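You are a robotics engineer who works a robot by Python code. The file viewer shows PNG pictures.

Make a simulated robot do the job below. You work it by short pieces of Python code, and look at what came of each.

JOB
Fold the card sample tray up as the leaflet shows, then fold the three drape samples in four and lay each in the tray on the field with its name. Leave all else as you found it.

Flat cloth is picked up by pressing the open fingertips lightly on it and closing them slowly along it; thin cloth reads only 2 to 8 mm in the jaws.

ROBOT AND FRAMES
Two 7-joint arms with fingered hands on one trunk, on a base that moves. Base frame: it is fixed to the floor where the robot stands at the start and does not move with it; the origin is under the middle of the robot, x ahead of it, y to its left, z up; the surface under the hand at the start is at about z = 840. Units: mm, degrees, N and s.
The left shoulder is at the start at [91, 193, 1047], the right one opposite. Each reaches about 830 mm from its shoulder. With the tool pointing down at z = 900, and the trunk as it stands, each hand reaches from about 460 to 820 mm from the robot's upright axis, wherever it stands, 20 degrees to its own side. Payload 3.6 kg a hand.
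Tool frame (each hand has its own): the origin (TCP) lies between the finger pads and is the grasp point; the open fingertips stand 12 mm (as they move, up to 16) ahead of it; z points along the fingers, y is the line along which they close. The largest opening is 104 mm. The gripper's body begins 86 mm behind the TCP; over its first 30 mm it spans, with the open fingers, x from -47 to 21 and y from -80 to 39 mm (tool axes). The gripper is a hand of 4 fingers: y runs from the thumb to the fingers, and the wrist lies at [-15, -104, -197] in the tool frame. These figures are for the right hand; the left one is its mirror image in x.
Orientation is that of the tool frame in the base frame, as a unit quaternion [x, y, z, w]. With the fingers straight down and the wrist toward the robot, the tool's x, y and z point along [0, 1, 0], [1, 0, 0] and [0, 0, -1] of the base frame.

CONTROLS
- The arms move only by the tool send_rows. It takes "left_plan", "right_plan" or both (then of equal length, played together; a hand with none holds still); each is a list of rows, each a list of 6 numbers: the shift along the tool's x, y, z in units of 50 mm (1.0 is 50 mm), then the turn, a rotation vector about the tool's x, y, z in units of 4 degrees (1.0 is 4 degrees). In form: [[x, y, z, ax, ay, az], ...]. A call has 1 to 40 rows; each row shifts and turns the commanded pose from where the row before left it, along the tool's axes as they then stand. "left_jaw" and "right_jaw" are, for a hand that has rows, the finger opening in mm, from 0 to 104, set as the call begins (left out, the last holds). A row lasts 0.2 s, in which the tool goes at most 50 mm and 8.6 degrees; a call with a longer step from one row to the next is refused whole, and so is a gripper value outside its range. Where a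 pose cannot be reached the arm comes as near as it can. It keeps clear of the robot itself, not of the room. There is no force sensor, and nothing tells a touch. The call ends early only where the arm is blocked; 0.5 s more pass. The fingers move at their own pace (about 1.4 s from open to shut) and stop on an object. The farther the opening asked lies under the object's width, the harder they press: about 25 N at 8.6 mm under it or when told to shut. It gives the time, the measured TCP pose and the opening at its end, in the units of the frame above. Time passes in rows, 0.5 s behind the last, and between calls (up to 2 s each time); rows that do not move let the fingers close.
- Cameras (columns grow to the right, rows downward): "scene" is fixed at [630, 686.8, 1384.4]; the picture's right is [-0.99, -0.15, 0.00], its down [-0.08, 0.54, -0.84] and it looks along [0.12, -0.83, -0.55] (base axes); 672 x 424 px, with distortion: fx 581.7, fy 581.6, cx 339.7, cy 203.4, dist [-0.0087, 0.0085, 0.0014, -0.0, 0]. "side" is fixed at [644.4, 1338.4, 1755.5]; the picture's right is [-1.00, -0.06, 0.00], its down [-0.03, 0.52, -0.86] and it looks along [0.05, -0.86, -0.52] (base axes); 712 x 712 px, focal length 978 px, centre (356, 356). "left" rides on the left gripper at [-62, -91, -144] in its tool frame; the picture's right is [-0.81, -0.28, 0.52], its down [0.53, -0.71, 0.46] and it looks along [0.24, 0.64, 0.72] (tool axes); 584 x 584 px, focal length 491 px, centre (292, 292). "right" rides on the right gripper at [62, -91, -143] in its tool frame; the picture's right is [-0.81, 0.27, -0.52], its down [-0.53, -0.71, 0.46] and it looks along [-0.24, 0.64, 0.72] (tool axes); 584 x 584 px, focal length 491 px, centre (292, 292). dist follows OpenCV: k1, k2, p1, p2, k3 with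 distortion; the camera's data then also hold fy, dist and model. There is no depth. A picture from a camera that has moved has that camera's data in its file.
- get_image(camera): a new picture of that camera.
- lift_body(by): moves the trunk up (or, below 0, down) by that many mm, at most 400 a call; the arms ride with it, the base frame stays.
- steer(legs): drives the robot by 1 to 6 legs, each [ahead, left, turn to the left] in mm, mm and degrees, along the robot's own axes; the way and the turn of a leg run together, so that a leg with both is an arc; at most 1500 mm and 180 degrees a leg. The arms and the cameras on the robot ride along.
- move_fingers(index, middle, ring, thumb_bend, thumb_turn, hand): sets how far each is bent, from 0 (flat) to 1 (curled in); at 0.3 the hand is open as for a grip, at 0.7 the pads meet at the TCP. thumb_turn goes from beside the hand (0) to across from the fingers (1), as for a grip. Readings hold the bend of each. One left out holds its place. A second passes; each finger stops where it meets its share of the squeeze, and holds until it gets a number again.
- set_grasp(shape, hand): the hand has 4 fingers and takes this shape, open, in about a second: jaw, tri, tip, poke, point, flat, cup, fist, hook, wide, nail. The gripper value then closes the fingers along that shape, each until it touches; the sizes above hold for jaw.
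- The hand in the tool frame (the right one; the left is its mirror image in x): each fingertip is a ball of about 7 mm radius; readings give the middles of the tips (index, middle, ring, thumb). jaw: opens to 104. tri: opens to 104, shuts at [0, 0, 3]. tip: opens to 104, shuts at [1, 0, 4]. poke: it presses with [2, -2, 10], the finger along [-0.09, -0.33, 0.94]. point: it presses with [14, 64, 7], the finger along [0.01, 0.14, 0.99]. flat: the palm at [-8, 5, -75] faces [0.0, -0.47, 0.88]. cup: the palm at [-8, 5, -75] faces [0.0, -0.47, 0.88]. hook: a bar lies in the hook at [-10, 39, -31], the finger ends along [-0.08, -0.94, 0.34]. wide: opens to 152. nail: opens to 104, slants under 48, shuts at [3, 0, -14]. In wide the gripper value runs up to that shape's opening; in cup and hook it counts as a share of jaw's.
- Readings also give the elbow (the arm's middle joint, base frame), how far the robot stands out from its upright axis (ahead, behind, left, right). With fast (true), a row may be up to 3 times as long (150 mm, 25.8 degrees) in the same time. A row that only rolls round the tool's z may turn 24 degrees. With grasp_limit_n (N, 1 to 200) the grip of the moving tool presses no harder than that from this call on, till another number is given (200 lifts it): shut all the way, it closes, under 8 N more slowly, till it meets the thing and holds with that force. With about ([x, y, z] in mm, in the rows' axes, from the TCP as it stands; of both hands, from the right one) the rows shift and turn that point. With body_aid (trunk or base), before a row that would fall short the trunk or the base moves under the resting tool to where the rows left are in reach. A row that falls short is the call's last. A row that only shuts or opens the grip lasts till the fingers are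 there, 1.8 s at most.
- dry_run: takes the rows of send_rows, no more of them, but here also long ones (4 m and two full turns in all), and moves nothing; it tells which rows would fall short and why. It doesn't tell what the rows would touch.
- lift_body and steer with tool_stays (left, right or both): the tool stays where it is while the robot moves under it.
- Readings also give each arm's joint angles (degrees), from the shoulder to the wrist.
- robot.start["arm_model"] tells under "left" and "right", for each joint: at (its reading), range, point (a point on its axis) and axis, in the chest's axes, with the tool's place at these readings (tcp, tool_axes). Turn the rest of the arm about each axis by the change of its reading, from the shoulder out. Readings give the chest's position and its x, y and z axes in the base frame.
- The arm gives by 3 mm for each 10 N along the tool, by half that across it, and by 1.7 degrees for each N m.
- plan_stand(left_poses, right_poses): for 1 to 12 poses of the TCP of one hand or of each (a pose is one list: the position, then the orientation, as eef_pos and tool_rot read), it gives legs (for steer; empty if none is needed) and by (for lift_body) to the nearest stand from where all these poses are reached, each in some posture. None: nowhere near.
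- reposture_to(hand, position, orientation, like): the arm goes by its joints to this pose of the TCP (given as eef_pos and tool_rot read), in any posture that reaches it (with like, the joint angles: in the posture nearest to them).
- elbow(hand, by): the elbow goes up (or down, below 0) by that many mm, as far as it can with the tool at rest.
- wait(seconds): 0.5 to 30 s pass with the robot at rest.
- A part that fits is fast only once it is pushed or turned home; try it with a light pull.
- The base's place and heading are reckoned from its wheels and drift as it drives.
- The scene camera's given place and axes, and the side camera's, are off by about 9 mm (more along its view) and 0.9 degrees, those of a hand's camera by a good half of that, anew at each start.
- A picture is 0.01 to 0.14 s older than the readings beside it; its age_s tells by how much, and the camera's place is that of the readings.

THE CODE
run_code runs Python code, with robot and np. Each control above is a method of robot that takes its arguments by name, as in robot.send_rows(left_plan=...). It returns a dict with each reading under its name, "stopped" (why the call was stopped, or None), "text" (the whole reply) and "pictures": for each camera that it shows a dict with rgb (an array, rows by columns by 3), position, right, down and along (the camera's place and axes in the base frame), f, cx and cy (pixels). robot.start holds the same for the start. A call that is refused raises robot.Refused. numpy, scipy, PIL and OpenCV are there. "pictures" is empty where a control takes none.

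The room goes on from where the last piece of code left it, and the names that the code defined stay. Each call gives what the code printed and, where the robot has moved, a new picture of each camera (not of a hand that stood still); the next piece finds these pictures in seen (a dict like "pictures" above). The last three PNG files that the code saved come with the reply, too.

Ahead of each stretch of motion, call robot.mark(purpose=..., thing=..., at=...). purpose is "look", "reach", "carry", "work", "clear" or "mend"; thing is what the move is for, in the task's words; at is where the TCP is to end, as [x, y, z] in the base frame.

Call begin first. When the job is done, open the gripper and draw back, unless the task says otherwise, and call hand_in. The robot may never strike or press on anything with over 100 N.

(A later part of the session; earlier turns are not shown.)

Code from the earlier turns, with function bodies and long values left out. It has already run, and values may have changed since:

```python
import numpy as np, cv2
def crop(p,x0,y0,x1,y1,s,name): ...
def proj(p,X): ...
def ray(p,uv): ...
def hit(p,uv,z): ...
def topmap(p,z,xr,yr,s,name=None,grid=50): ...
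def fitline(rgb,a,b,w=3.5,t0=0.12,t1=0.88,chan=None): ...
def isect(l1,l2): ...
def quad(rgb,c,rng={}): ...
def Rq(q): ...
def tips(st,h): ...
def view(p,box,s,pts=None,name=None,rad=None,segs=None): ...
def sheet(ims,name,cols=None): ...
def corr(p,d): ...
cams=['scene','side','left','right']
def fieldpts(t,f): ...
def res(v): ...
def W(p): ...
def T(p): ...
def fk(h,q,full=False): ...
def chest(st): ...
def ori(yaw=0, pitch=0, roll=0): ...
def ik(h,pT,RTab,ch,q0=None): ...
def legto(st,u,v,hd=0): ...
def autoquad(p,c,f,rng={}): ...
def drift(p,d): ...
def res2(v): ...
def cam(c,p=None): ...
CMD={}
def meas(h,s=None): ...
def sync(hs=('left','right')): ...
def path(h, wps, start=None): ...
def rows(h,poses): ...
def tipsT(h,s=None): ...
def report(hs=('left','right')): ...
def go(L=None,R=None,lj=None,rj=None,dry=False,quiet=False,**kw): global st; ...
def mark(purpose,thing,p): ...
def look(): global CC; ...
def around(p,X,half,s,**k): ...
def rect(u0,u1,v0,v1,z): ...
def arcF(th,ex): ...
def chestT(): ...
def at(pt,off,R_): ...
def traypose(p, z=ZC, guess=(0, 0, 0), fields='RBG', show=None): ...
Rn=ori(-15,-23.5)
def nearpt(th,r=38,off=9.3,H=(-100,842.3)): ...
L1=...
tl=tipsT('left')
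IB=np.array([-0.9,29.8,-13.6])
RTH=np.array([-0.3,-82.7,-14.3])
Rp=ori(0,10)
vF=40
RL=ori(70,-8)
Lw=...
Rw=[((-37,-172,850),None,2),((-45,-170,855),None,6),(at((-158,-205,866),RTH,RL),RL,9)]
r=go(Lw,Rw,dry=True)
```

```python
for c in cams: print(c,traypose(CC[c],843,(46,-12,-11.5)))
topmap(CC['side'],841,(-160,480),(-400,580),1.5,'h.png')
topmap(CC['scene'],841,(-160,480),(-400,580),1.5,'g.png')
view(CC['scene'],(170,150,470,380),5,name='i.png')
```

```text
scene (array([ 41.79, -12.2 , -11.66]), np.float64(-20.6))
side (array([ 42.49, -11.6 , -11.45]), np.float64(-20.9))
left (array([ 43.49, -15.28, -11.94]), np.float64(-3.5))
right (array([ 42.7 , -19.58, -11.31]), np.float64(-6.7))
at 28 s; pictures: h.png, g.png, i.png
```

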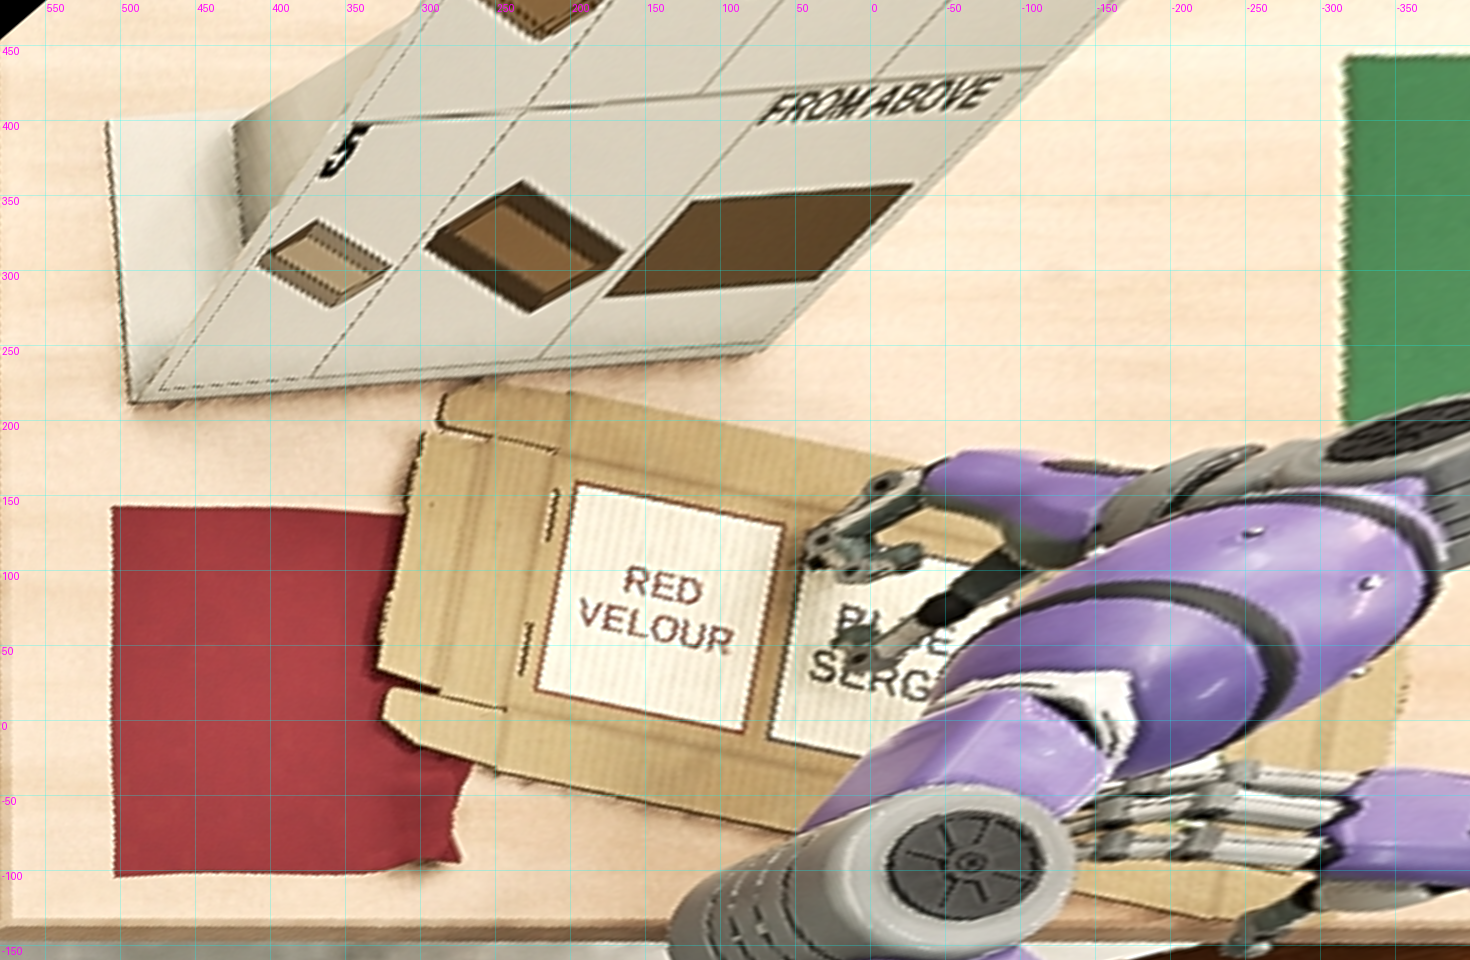

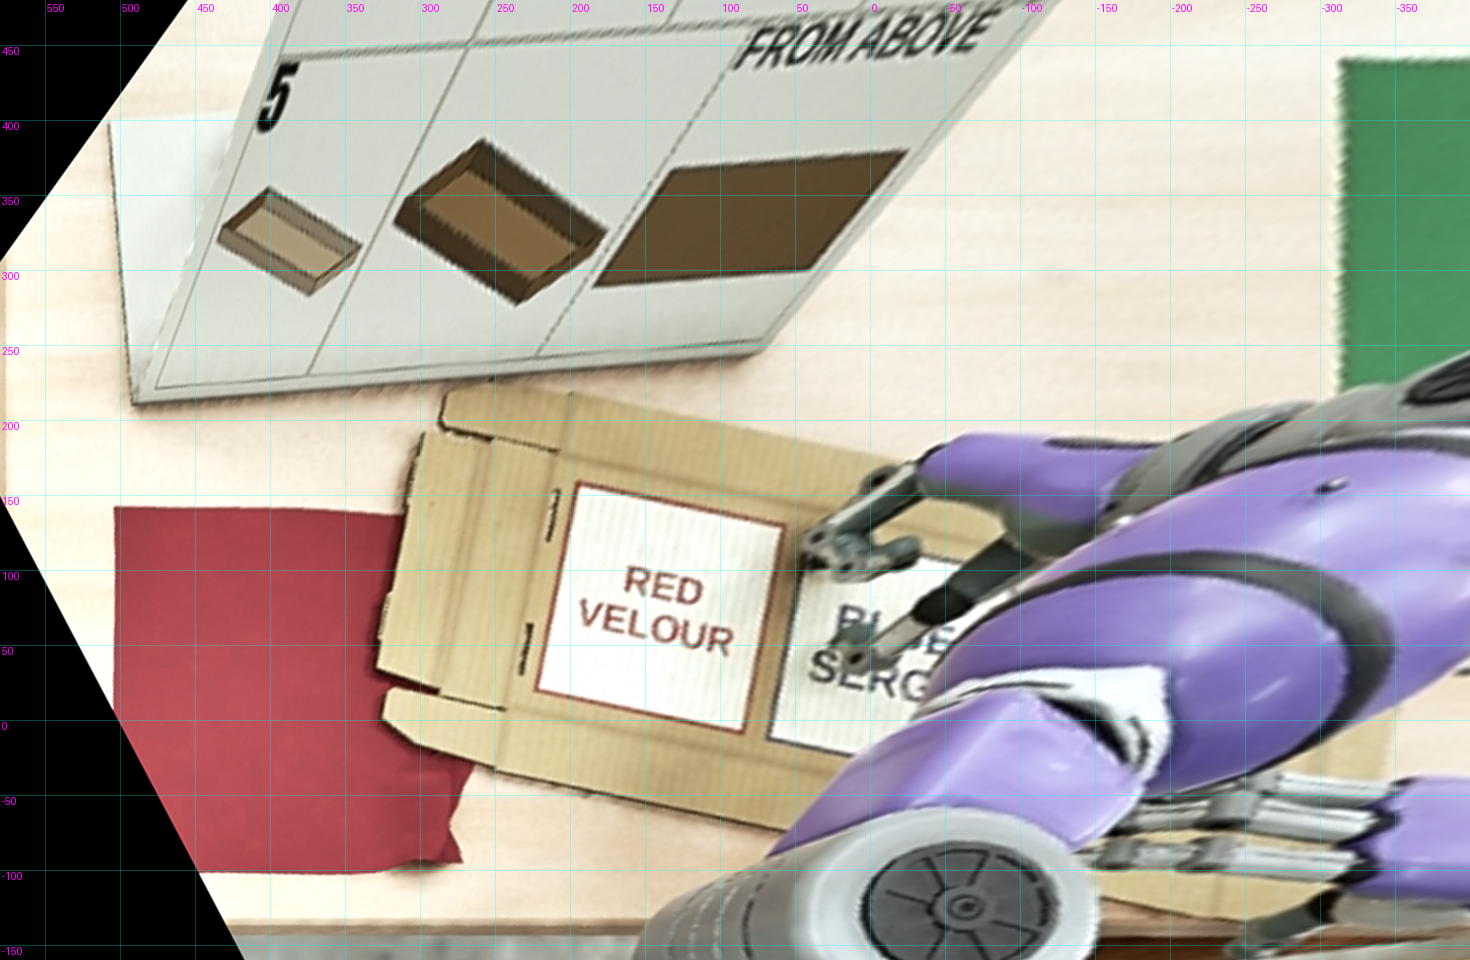

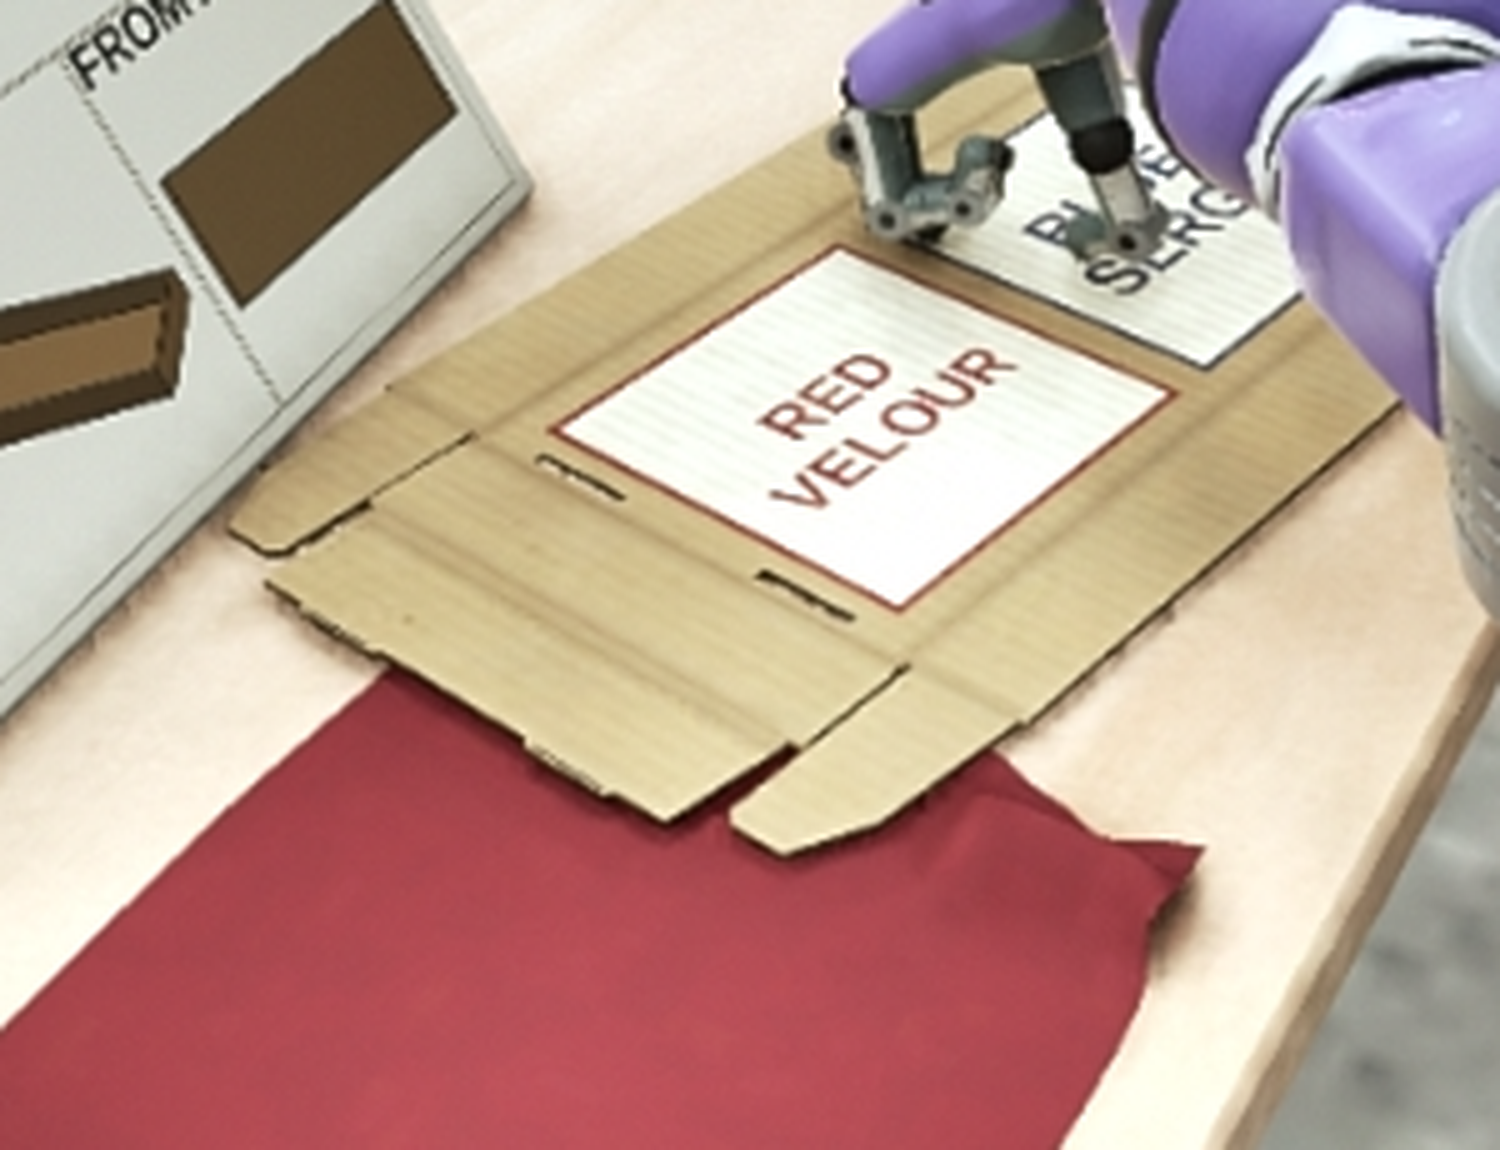

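```python
mark('mend','card sample tray, draw it off the red sample',(0,-175,870))
st=robot.set_grasp(shape='flat',hand='right'); report(['right'])
FM=np.array(st['right_fingertips'])[1]
RF=ori(75,10)
Lw=[(CMD['left'][0]+[0,0,12],None,2),((80,50,872),None,3)]
Rw=[(at((-30,-65,885),FM,ori(73,3)),ori(73,3),4),(at((15,-75,860),FM,RF),RF,4)]
r=go(Lw,Rw,dry=True)
assert 'every row' in r['text']
go(Lw,Rw)
```

```text
t 28.6 stopped None
right pos [-129.  -126.5  865.1] err [ 0.6 -0.4  1.8] rot err [-0.2 -0.2  0.1] open 0.0 q [-26.0, 115.3, 55.9, 122.6, 116.6, -35.2, -29.3]
   tips [[-109.6, -36.8, 902.0], [-83.6, -33.0, 898.9], [-67.4, -50.3, 902.0], [-164.1, -68.6, 914.7]] tool [[12.1, 95.1, -24.1], [-11.0, 107.0, -19.3], [-32.2, 96.8, -23.7], [52.5, 48.9, -43.5]]
left rows 8 max step [9.3 0. ]
right rows 8 max step [20.1  2.9]
every row is in reach
left fingertips at the last pose, as now bent (base frame): [[743.0, -151.0, 881.0], [721.0, -133.0, 919.0], [724.0, -117.0, 929.0], [688.0, -131.0, 892.0]]
right fingertips at the last pose, as now bent (base frame): [[587.0, -230.0, 866.0], [612.0, -235.0, 859.0], [624.0, -254.0, 866.0], [529.0, -242.0, 894.0]]
t 30.7 stopped None
left pos [ 80.3  49.1 873.4] err [ 0.3 -0.9  1.4] rot err [ 0.4 -0.1  0.1] open 45.6 q [119.5, 18.6, -72.1, 72.3, 58.2, -86.3, 50.1]
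   tips [[112.0, 48.2, 881.7], [85.7, 57.8, 919.8], [83.4, 73.5, 930.2], [53.4, 48.6, 892.7]] tool [[-0.9, 29.8, -13.6], [9.0, -2.6, -46.6], [24.8, -6.6, -56.3], [-0.3, -29.8, -14.4]]
right pos [ -22.8 -176.5  858.4] err [ 1.   0.7 -1.2] rot err [ 0.1 -0.1 -0.2] open 0.0 q [-31.3, 134.9, 59.2, 88.4, 126.8, -56.8, -46.2]
   tips [[-7.8, -78.1, 866.3], [14.5, -78.4, 856.7], [34.3, -89.0, 865.3], [-44.7, -103.9, 894.9]] tool [[11.3, 96.1, -24.7], [-10.3, 103.2, -16.1], [-32.2, 96.8, -23.7], [40.1, 57.1, -47.0]]
>> left joints allow a turn about the tool's z of: [80.0, -60.0]
>> right joints allow a turn about the tool's z of: [120.0, -40.0]
at 31 s; pictures: scene, right, left, side
```

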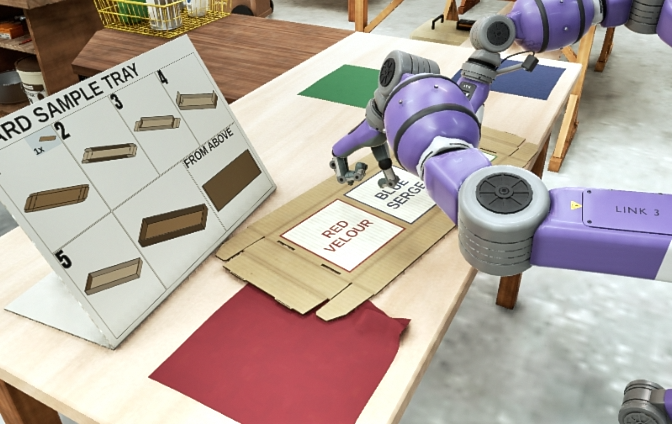

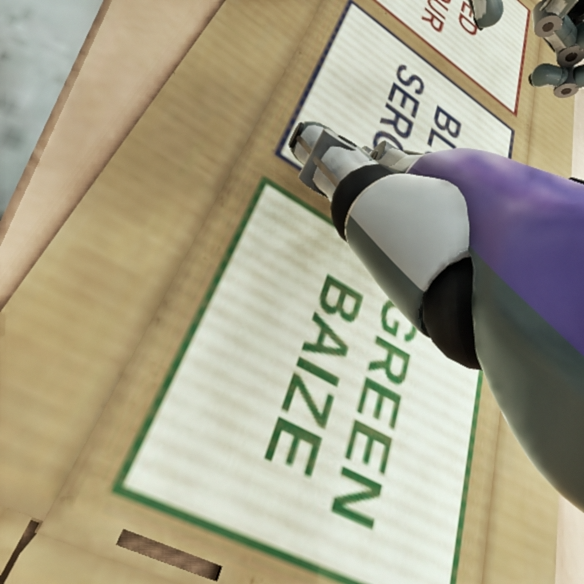

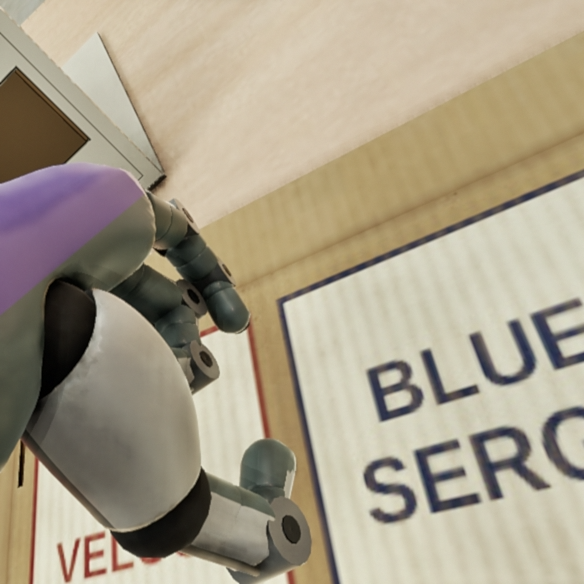

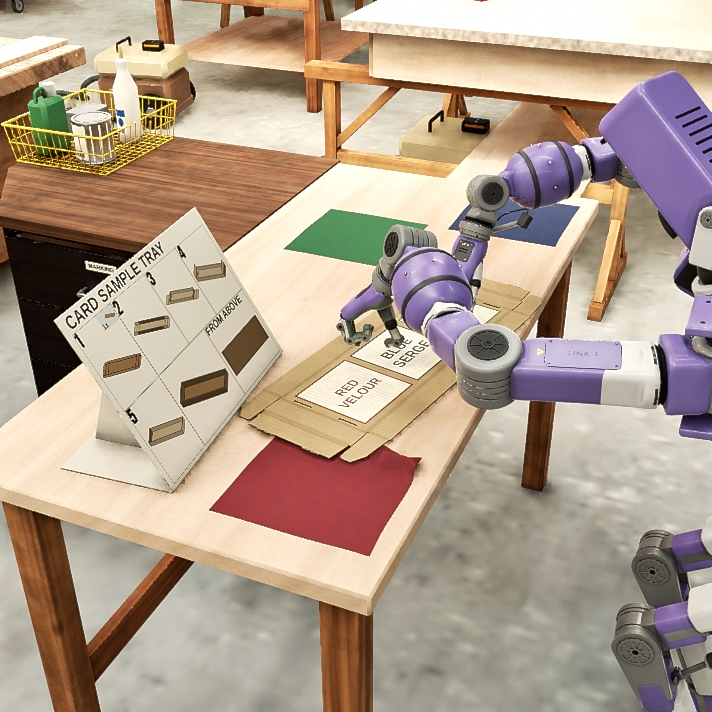

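```python
p=CMD['right'][0].copy()
mark('mend','card sample tray, draw it off the red sample',p+[-7,-35,-12])
go(None,[(p+[0,0,-12],None,3),(p+[-7,-35,-12],None,6)])
look()
for c in('scene','side'): print(c,traypose(CC[c],843,(35,-45,-11.5)),traypose(CC[c],843,(41,-16,-11.5)))
```

```text
t 33.0 stopped None
right pos [ -31.7 -212.8  847.5] err [-0.9 -0.6 -0.1] rot err [ 0.1 -0.1 -0.3] open 0.0 q [-31.5, 130.1, 58.3, 89.3, 126.0, -57.7, -50.0]
   tips [[-16.5, -114.4, 855.4], [7.9, -111.7, 848.6], [25.6, -125.4, 854.4], [-53.4, -140.2, 884.0]] tool [[11.3, 96.1, -24.7], [-11.5, 106.2, -19.5], [-32.2, 96.8, -23.7], [40.1, 57.1, -47.0]]
>> right joints allow a turn about the tool's z of: [140.0, -50.0]
scene (array([ 35.03, -41.11, -11.95]), np.float64(-11.8)) (array([ 41.13, -12.06, -11.96]), np.float64(-24.6))
side (array([ 34.67, -42.89, -11.98]), np.float64(-10.3)) (array([ 41.4 , -11.4 , -11.92]), np.float64(-23.7))
at 33 s; pictures: scene, right, side
```

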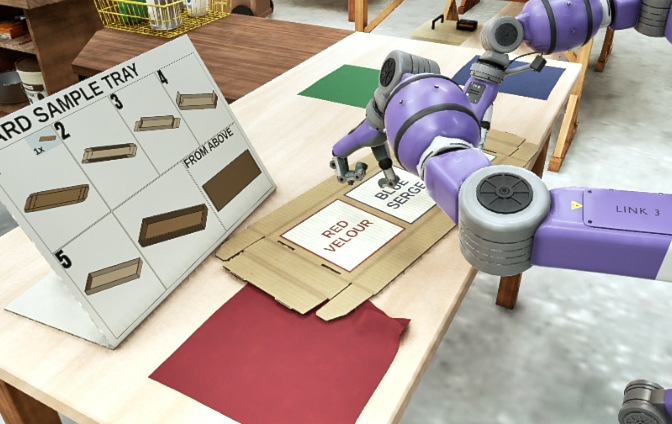

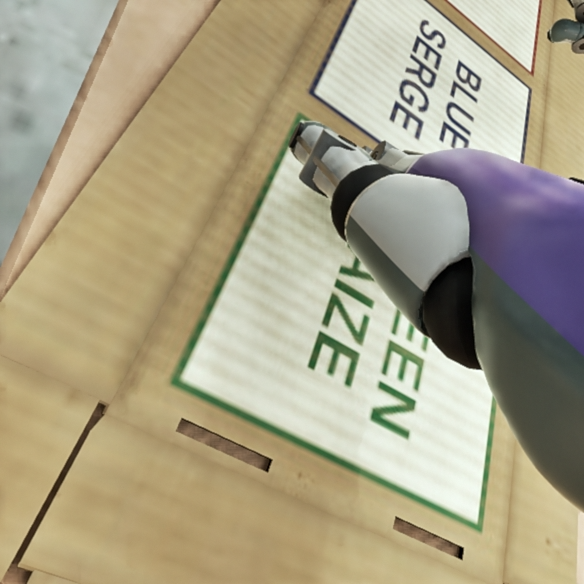

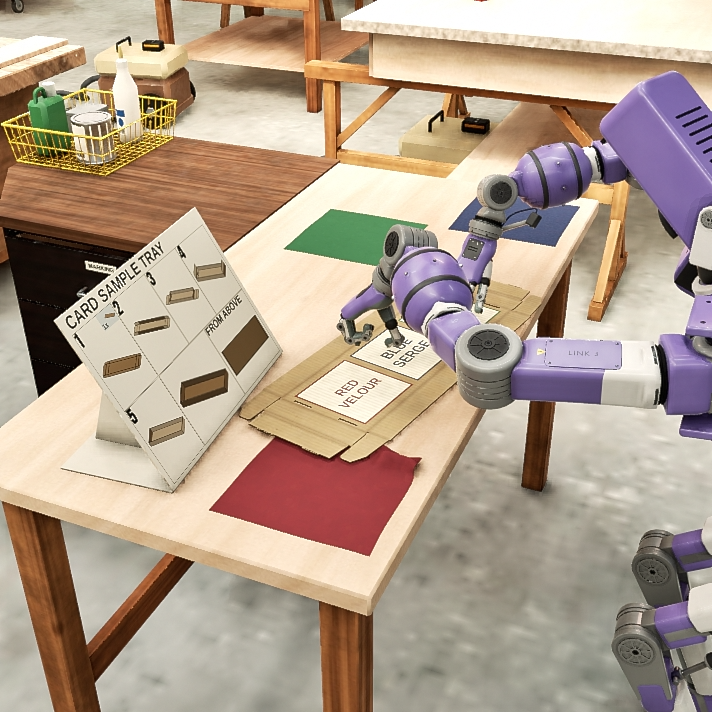

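```python
p=CMD['right'][0].copy()
mark('mend','card sample tray, draw it off the red sample',p+[-4,-20,-4])
go(None,[(p+[0,0,-4],None,2),(p+[-4,-20,-4],None,4)])
look()
for c in('scene','side'): print(c,traypose(CC[c],843,(37,-29,-11.9)),traypose(CC[c],843,(41,-16,-11.9)))
```

```text
t 34.7 stopped None
right pos [ -34.2 -232.4  844.2] err [ 0.6 -0.2  0.6] rot err [ 0.4 -0.3 -0.2] open 0.0 q [-31.6, 127.3, 58.0, 89.3, 126.1, -58.5, -52.6]
   tips [[-19.3, -134.0, 852.6], [5.2, -129.4, 848.4], [22.9, -144.9, 851.6], [-56.3, -160.0, 880.9]] tool [[11.3, 96.1, -24.7], [-11.1, 107.5, -22.3], [-32.2, 96.8, -23.7], [40.1, 57.1, -47.0]]
>> right joints allow a turn about the tool's z of: [150.0, -60.0]
scene (array([ 37.74, -27.96, -11.97]), np.float64(-15.5)) (array([ 41.15, -12.56, -11.9 ]), np.float64(-24.7))
side (array([ 38.04, -27.46, -11.93]), np.float64(-13.9)) (array([ 41.22, -12.11, -11.91]), np.float64(-23.9))
at 35 s; pictures: scene, right, side
```

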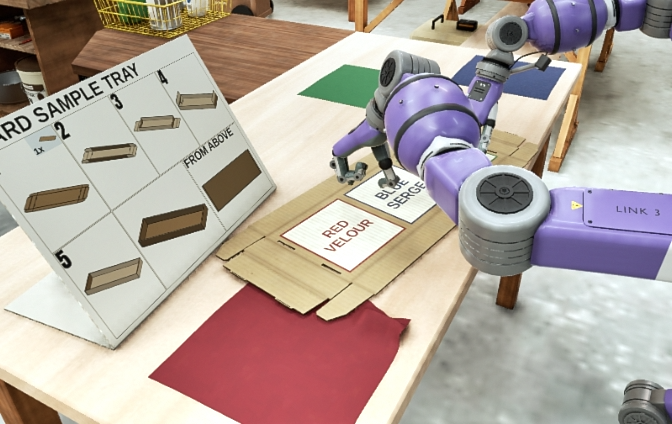

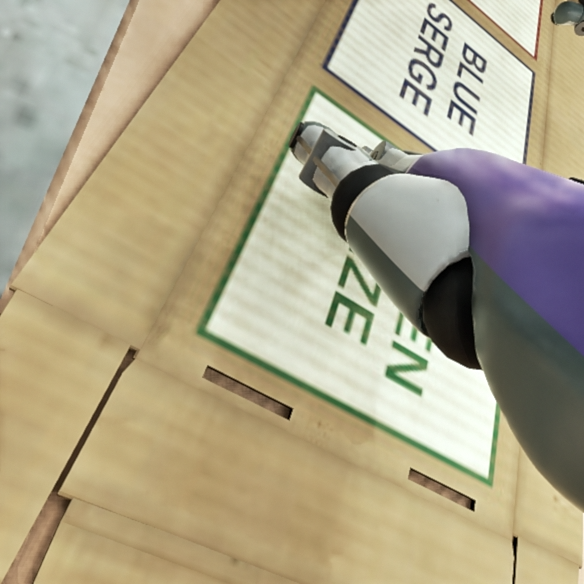

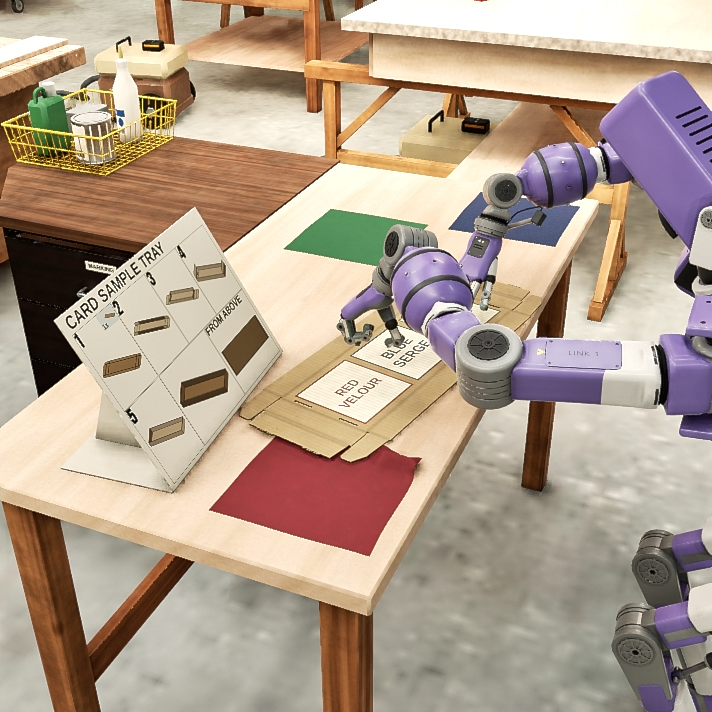

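```python
Rq8=ori(0,8)
Lw=[(at((150,230,884),IB,Rq8),Rq8,5),(at((171,326,866),IB,Rq8),Rq8,4),(at((172,327,848),IB,Rq8),Rq8,3)]
Rw=[(CMD['right'][0]+[0,0,22],None,2),(CMD['right'][0]+[-20,20,30],None,4)]
Lw2=[(at((143,238,848),IB,Rq8),Rq8,10)]
r=go(Lw+Lw2,Rw,dry=True)
assert 'every row' in r['text']
mark('mend','card sample tray, push it off the red sample',Lw2[-1][0])
go(Lw,Rw)
look(); tl=tipsT('left')
sheet([around(CC['scene'],tl[0],63,6,pts=tl[[0,3]],rad=7),around(CC['left'],tl[0],126,3,pts=tl[[0,3]],rad=7)],'e.png',2)
```

```text
left rows 22 max step [42.7  0.4]
right rows 22 max step [13.6  0. ]
every row is in reach
left fingertips at the last pose, as now bent (base frame): [[837.0, 16.0, 849.0], [813.0, 35.0, 887.0], [816.0, 51.0, 896.0], [781.0, 37.0, 858.0]]
right fingertips at the last pose, as now bent (base frame): [[546.0, -253.0, 881.0], [571.0, -257.0, 876.0], [583.0, -277.0, 880.0], [503.0, -265.0, 910.0]]
t 37.5 stopped None
left pos [140.1 324.9 839.9] err [-0.5 -3.   1.2] rot err [ 0.4 -0.1 -0.2] open 45.6 q [115.6, 36.3, -64.5, 48.3, 65.9, -70.2, 9.4]
   tips [[171.5, 323.9, 849.3], [143.9, 333.6, 886.5], [141.4, 349.4, 896.7], [112.6, 324.6, 858.2]] tool [[-0.9, 29.8, -13.6], [9.0, -2.6, -46.6], [24.8, -6.6, -56.3], [-0.3, -29.8, -14.4]]
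right pos [ -54.5 -210.8  873.6] err [0.3 1.3 0. ] rot err [-0.1 -0.  -0.2] open 0.0 q [-26.5, 126.7, 57.6, 95.8, 124.7, -59.3, -45.8]
   tips [[-39.5, -112.4, 881.1], [-15.8, -109.3, 874.1], [2.6, -123.3, 880.0], [-76.3, -138.1, 909.9]] tool [[11.3, 96.1, -24.7], [-10.7, 106.4, -19.4], [-32.2, 96.8, -23.7], [40.1, 57.1, -47.0]]
>> left joints allow a turn about the tool's z of: [20.0, -60.0]
>> right joints allow a turn about the tool's z of: [140.0, -70.0]
at 38 s; pictures: scene, right, left, side, e.png
```

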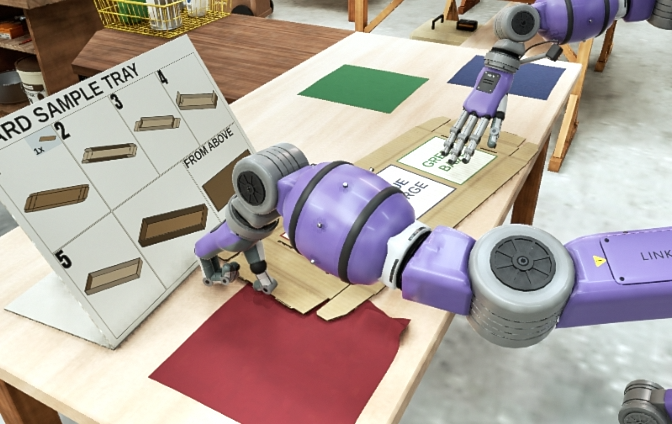

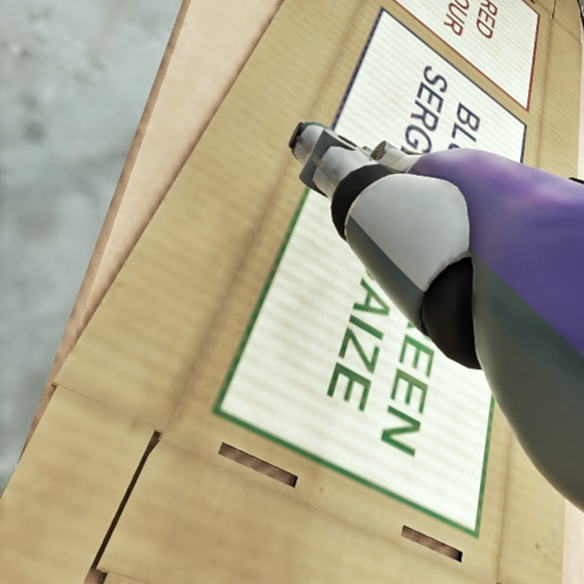

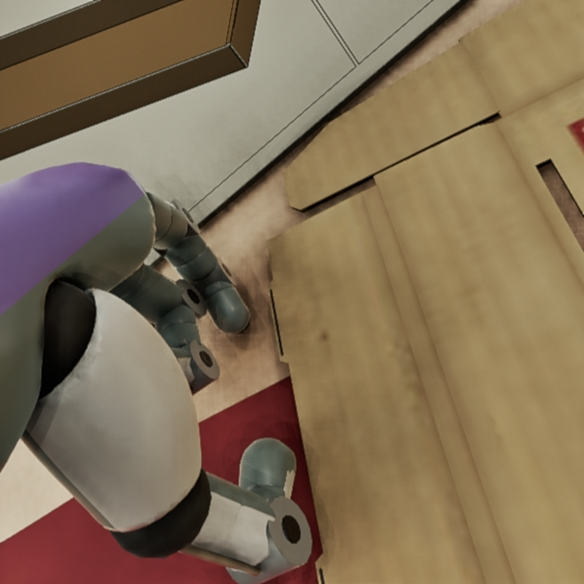

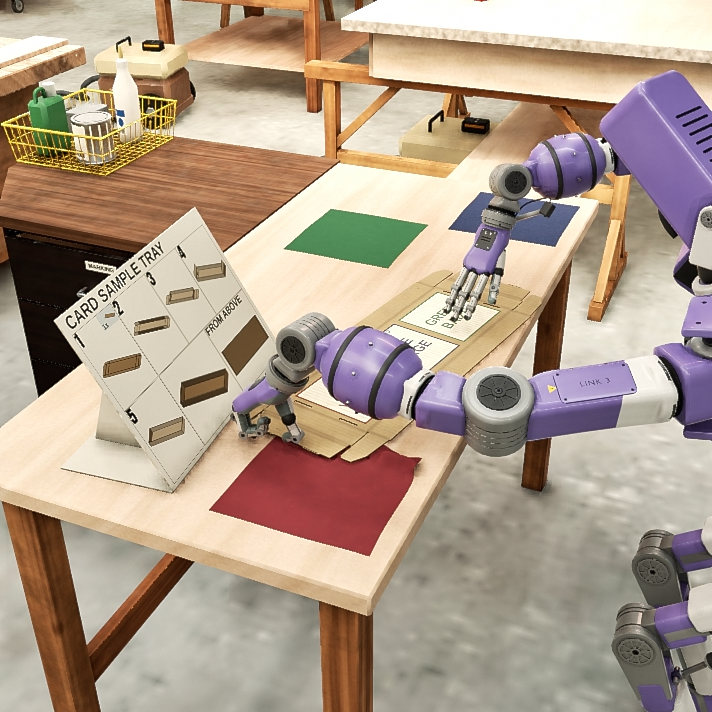

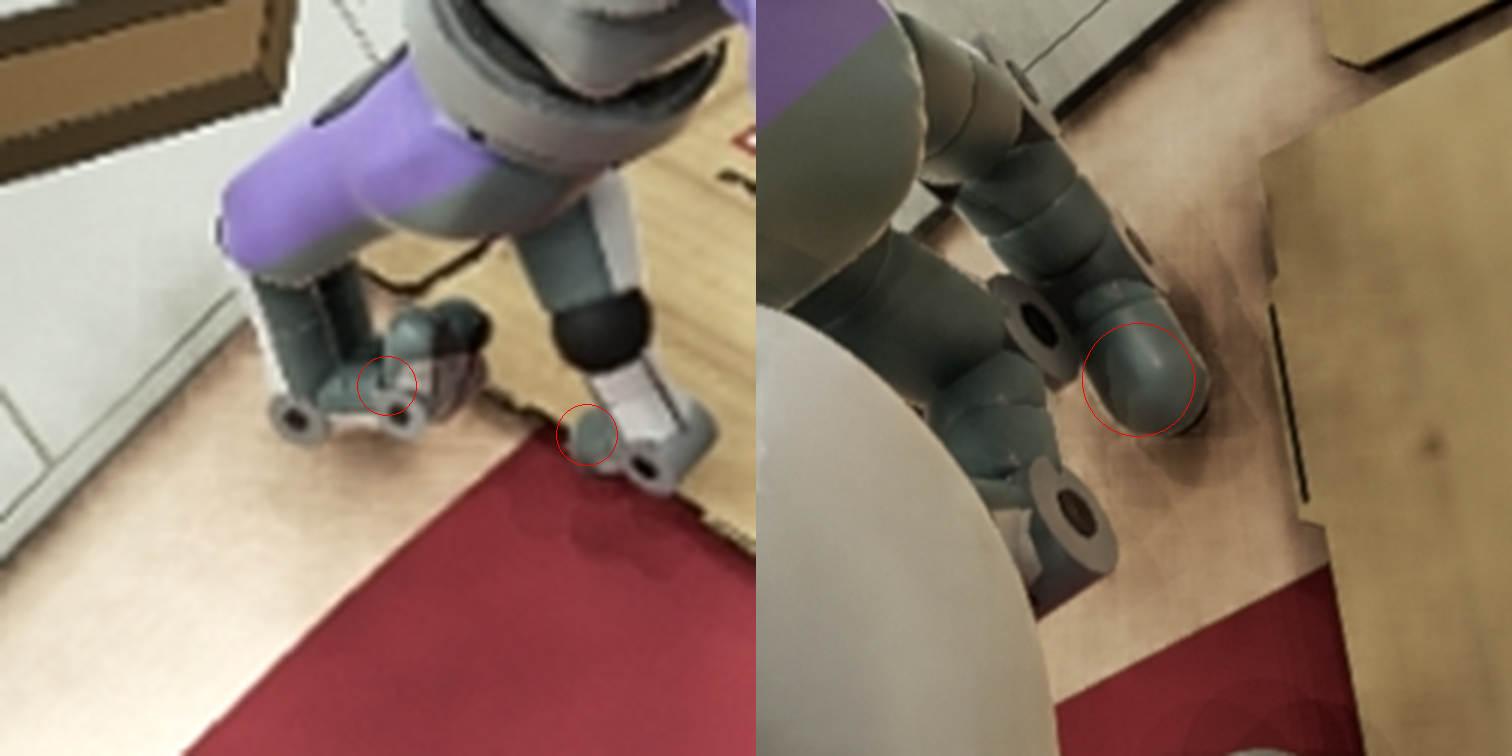

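```python
go(Lw2)
look()
for c in('scene','side'): print(c,traypose(CC[c],843,(20,-85,-11)))
topmap(CC['side'],842,(-220,300),(-460,560),1.5,'h.png')
```

```text
t 39.9 stopped None
left pos [110.  239.5 841. ] err [-1.6  0.6  2.3] rot err [ 0.3 -0.2 -0. ] open 45.7 q [114.4, 38.1, -68.8, 69.5, 62.1, -74.6, 29.6]
   tips [[141.4, 238.5, 850.4], [113.8, 248.2, 887.6], [111.1, 264.0, 897.8], [82.5, 239.1, 859.3]] tool [[-0.9, 29.8, -13.6], [9.0, -2.6, -46.6], [24.8, -6.6, -56.3], [-0.3, -29.8, -14.4]]
>> left joints allow a turn about the tool's z of: [50.0, -80.0]
scene (array([ 12.45, -85.85, -12.64]), np.float64(-14.1))
side (array([ 12.2 , -85.78, -12.56]), np.float64(-17.3))
at 40 s; pictures: scene, left, side, h.png
```

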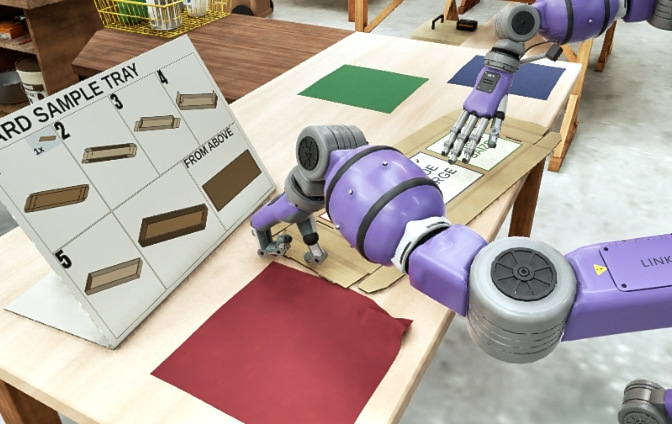

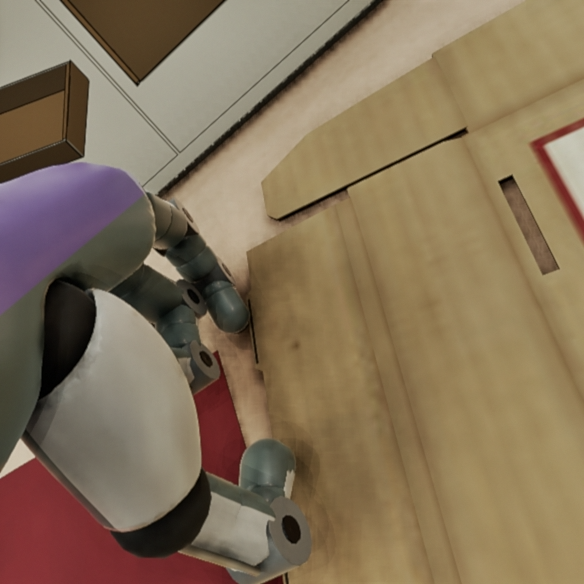

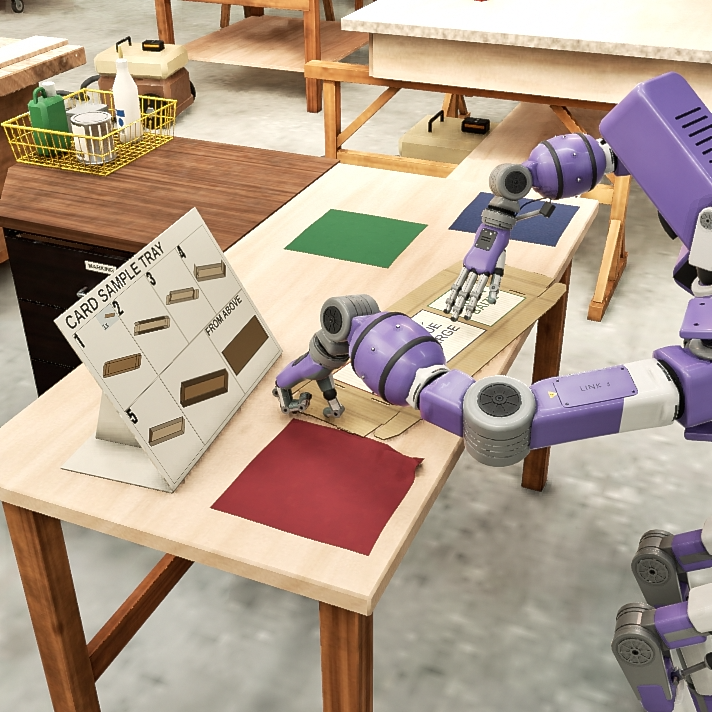

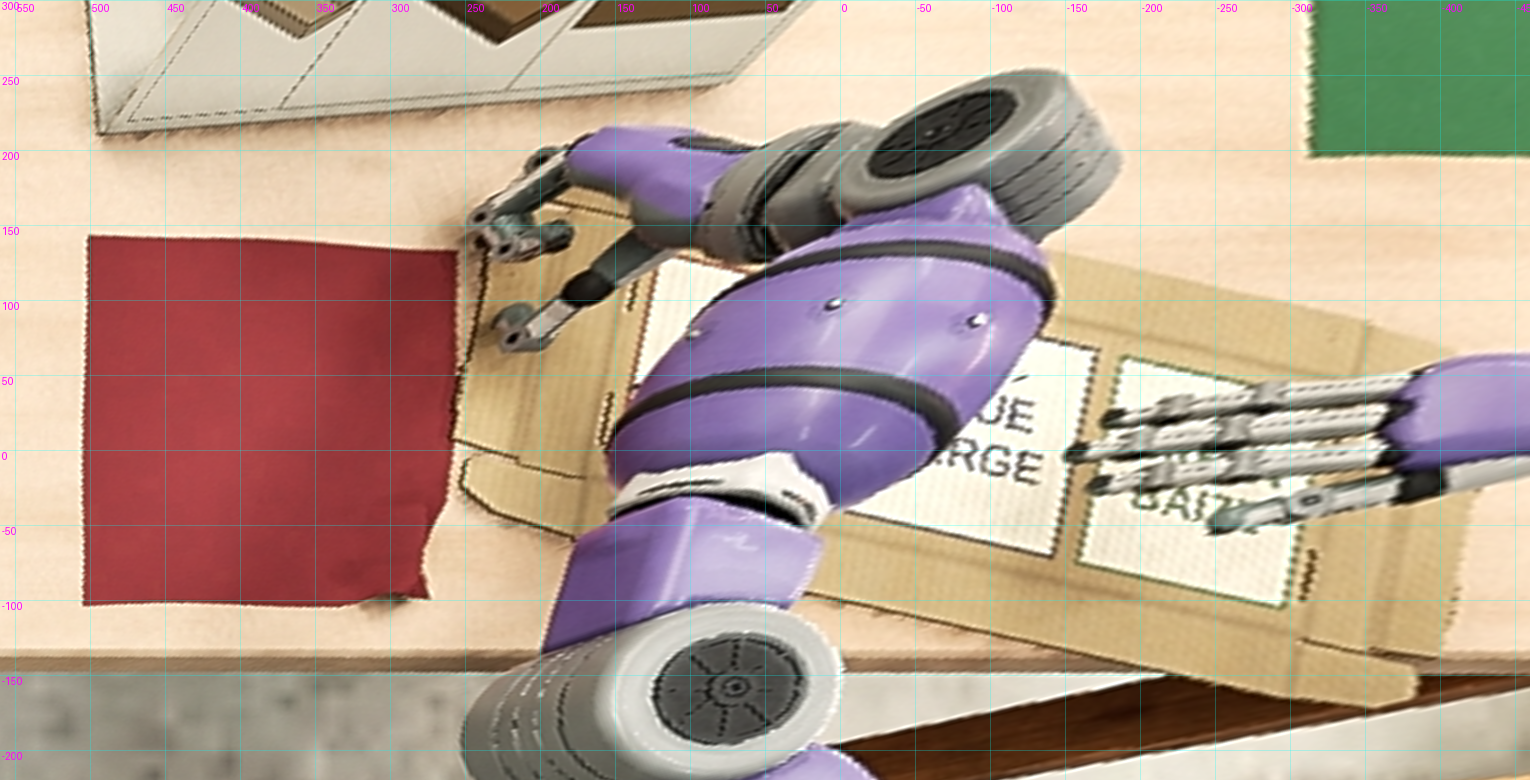

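```python
def R2(a): a=np.radians(a); return np.array([[np.cos(a),-np.sin(a)],[np.sin(a),np.cos(a)]])
def simpush(x,e,d,rho2,mu,n=200):
    x=np.array(x,float); r=np.array([130.,e])
    for i in range(n):
        vp=R2(x[2]).T@np.array(d)/n; t=np.array([-r[1],r[0]]); A=np.eye(2)+np.outer(t,t)/rho2
        F=np.linalg.solve(A,vp)
        if abs(F[1])>mu*abs(F[0]):
            f=np.array([-1,mu*np.sign(F[1])]); F=f*vp[0]/(A@f)[0]; r[1]+=vp[1]-(A@F)[1]
        x[:2]+=R2(x[2])@F; x[2]+=np.degrees(t@F/rho2)
    return x.round(1),round(r[1])
x0=(12.3,-85.8,-12.6)
for e in(190,225):
  c=np.array(x0[:2])+R2(x0[2])@[130,e]
  for dv in(0,15):
    d=(98-c[0],dv); print(e,c.round(),dv,[simpush(x0,e,d,r2,mu) for r2 in(45000,70000) for mu in(0.35,1)])
```

```text
190 [181.  71.] 0 [(array([-42.4, -96.7,  -3.5]), 176), (array([ -46.4, -108. ,   -4.5]), 190), (array([-49.7, -96.9,  -5.8]), 182), (array([ -51.8, -103.5,   -6.2]), 190)]
190 [181.  71.] 15 [(array([-41.4, -95.3,  -2.9]), 188), (array([-41.9, -96.6,  -3. ]), 190), (array([-48.2, -91.6,  -5.1]), 190), (array([-48.2, -91.6,  -5.1]), 190)]
225 [188. 105.] 0 [(array([-39. , -96.8,  -2. ]), 207), (array([ -44.4, -112. ,   -3.2]), 225), (array([-48. , -97.3,  -4.4]), 213), (array([ -51.1, -107.4,   -5. ]), 225)]
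225 [188. 105.] 15 [(array([-38.1, -96.2,  -1.6]), 220), (array([ -39.5, -100.1,   -1.9]), 225), (array([-47. , -94.6,  -3.9]), 224), (array([-47.2, -95.1,  -3.9]), 225)]
at 40 s; pictures: none, as the robot has not moved
```

```python
Rq6=ori(0,6)
mark('mend','card sample tray, push it square and over the table edge',at((113,110,847),IB,Rq6))
st=robot.set_grasp(shape='wide',hand='right')
Lw=[(at((146,244,853),IB,Rq8),Rq8,1),(at((160,232,874),IB,Rq8),Rq8,2),(at((199,115,870),IB,Rq6),Rq6,4),(at((201,100,846.8),IB,Rq6),Rq6,3),(at((113,110,846.8),IB,Rq6),Rq6,12)]
Rw=[(CMD['right'][0],None,8),(at((-163,-230,872),RTH,RL),RL,10)]
r=go(Lw,Rw,dry=True)
assert 'every row' in r['text']
go(Lw,Rw)
look()
for c in('scene','side'): print(c,traypose(CC[c],843,(-38,-96,-3.5)))
topmap(CC['side'],842,(-220,300),(-460,560),1.5,'h.png')
```

```text
left rows 22 max step [39.2  0.5]
right rows 22 max step [15.5  1.9]
every row is in reach
left fingertips at the last pose, as now bent (base frame): [[765.0, -95.0, 847.0], [741.0, -75.0, 884.0], [743.0, -59.0, 893.0], [709.0, -74.0, 854.0]]
right fingertips at the last pose, as now bent (base frame): [[491.0, -192.0, 894.0], [505.0, -201.0, 893.0], [517.0, -211.0, 897.0], [391.0, -319.0, 870.0]]
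t 45.9 stopped None
left pos [ 82.5 111.1 836.9] err [0.6 0.2 0.5] rot err [ 0.1 -0.5 -0.1] open 45.3 q [113.5, 29.5, -71.9, 81.7, 53.8, -79.7, 49.7]
   tips [[113.5, 110.1, 847.6], [84.4, 120.0, 883.6], [81.4, 135.8, 893.6], [54.2, 110.8, 854.1]] tool [[-0.9, 29.8, -13.6], [9.0, -2.6, -46.6], [24.8, -6.6, -56.3], [-0.3, -29.8, -14.4]]
right pos [-134.  -150.4  867.6] err [ 0.6  0.7 -1.7] rot err [-0.3 -0.2  0.1] open 151.7 q [-24.5, 110.4, 55.5, 122.7, 118.6, -38.9, -33.8]
   tips [[-112.9, -73.9, 893.8], [-96.8, -77.2, 892.5], [-81.7, -83.2, 896.3], [-162.7, -230.3, 871.0]] tool [[6.1, 81.9, -15.3], [-10.2, 84.1, -13.6], [-26.4, 84.1, -17.4], [-0.2, -83.7, -14.8]]
>> left joints allow a turn about the tool's z of: [80.0, -80.0]
>> right joints allow a turn about the tool's z of: [160.0, -170.0]
scene (array([-33.78, -91.81,  -2.63]), np.float64(-13.2))
side (array([-34.01, -91.09,  -2.63]), np.float64(-15.6))
at 46 s; pictures: scene, right, left, side, h.png
```

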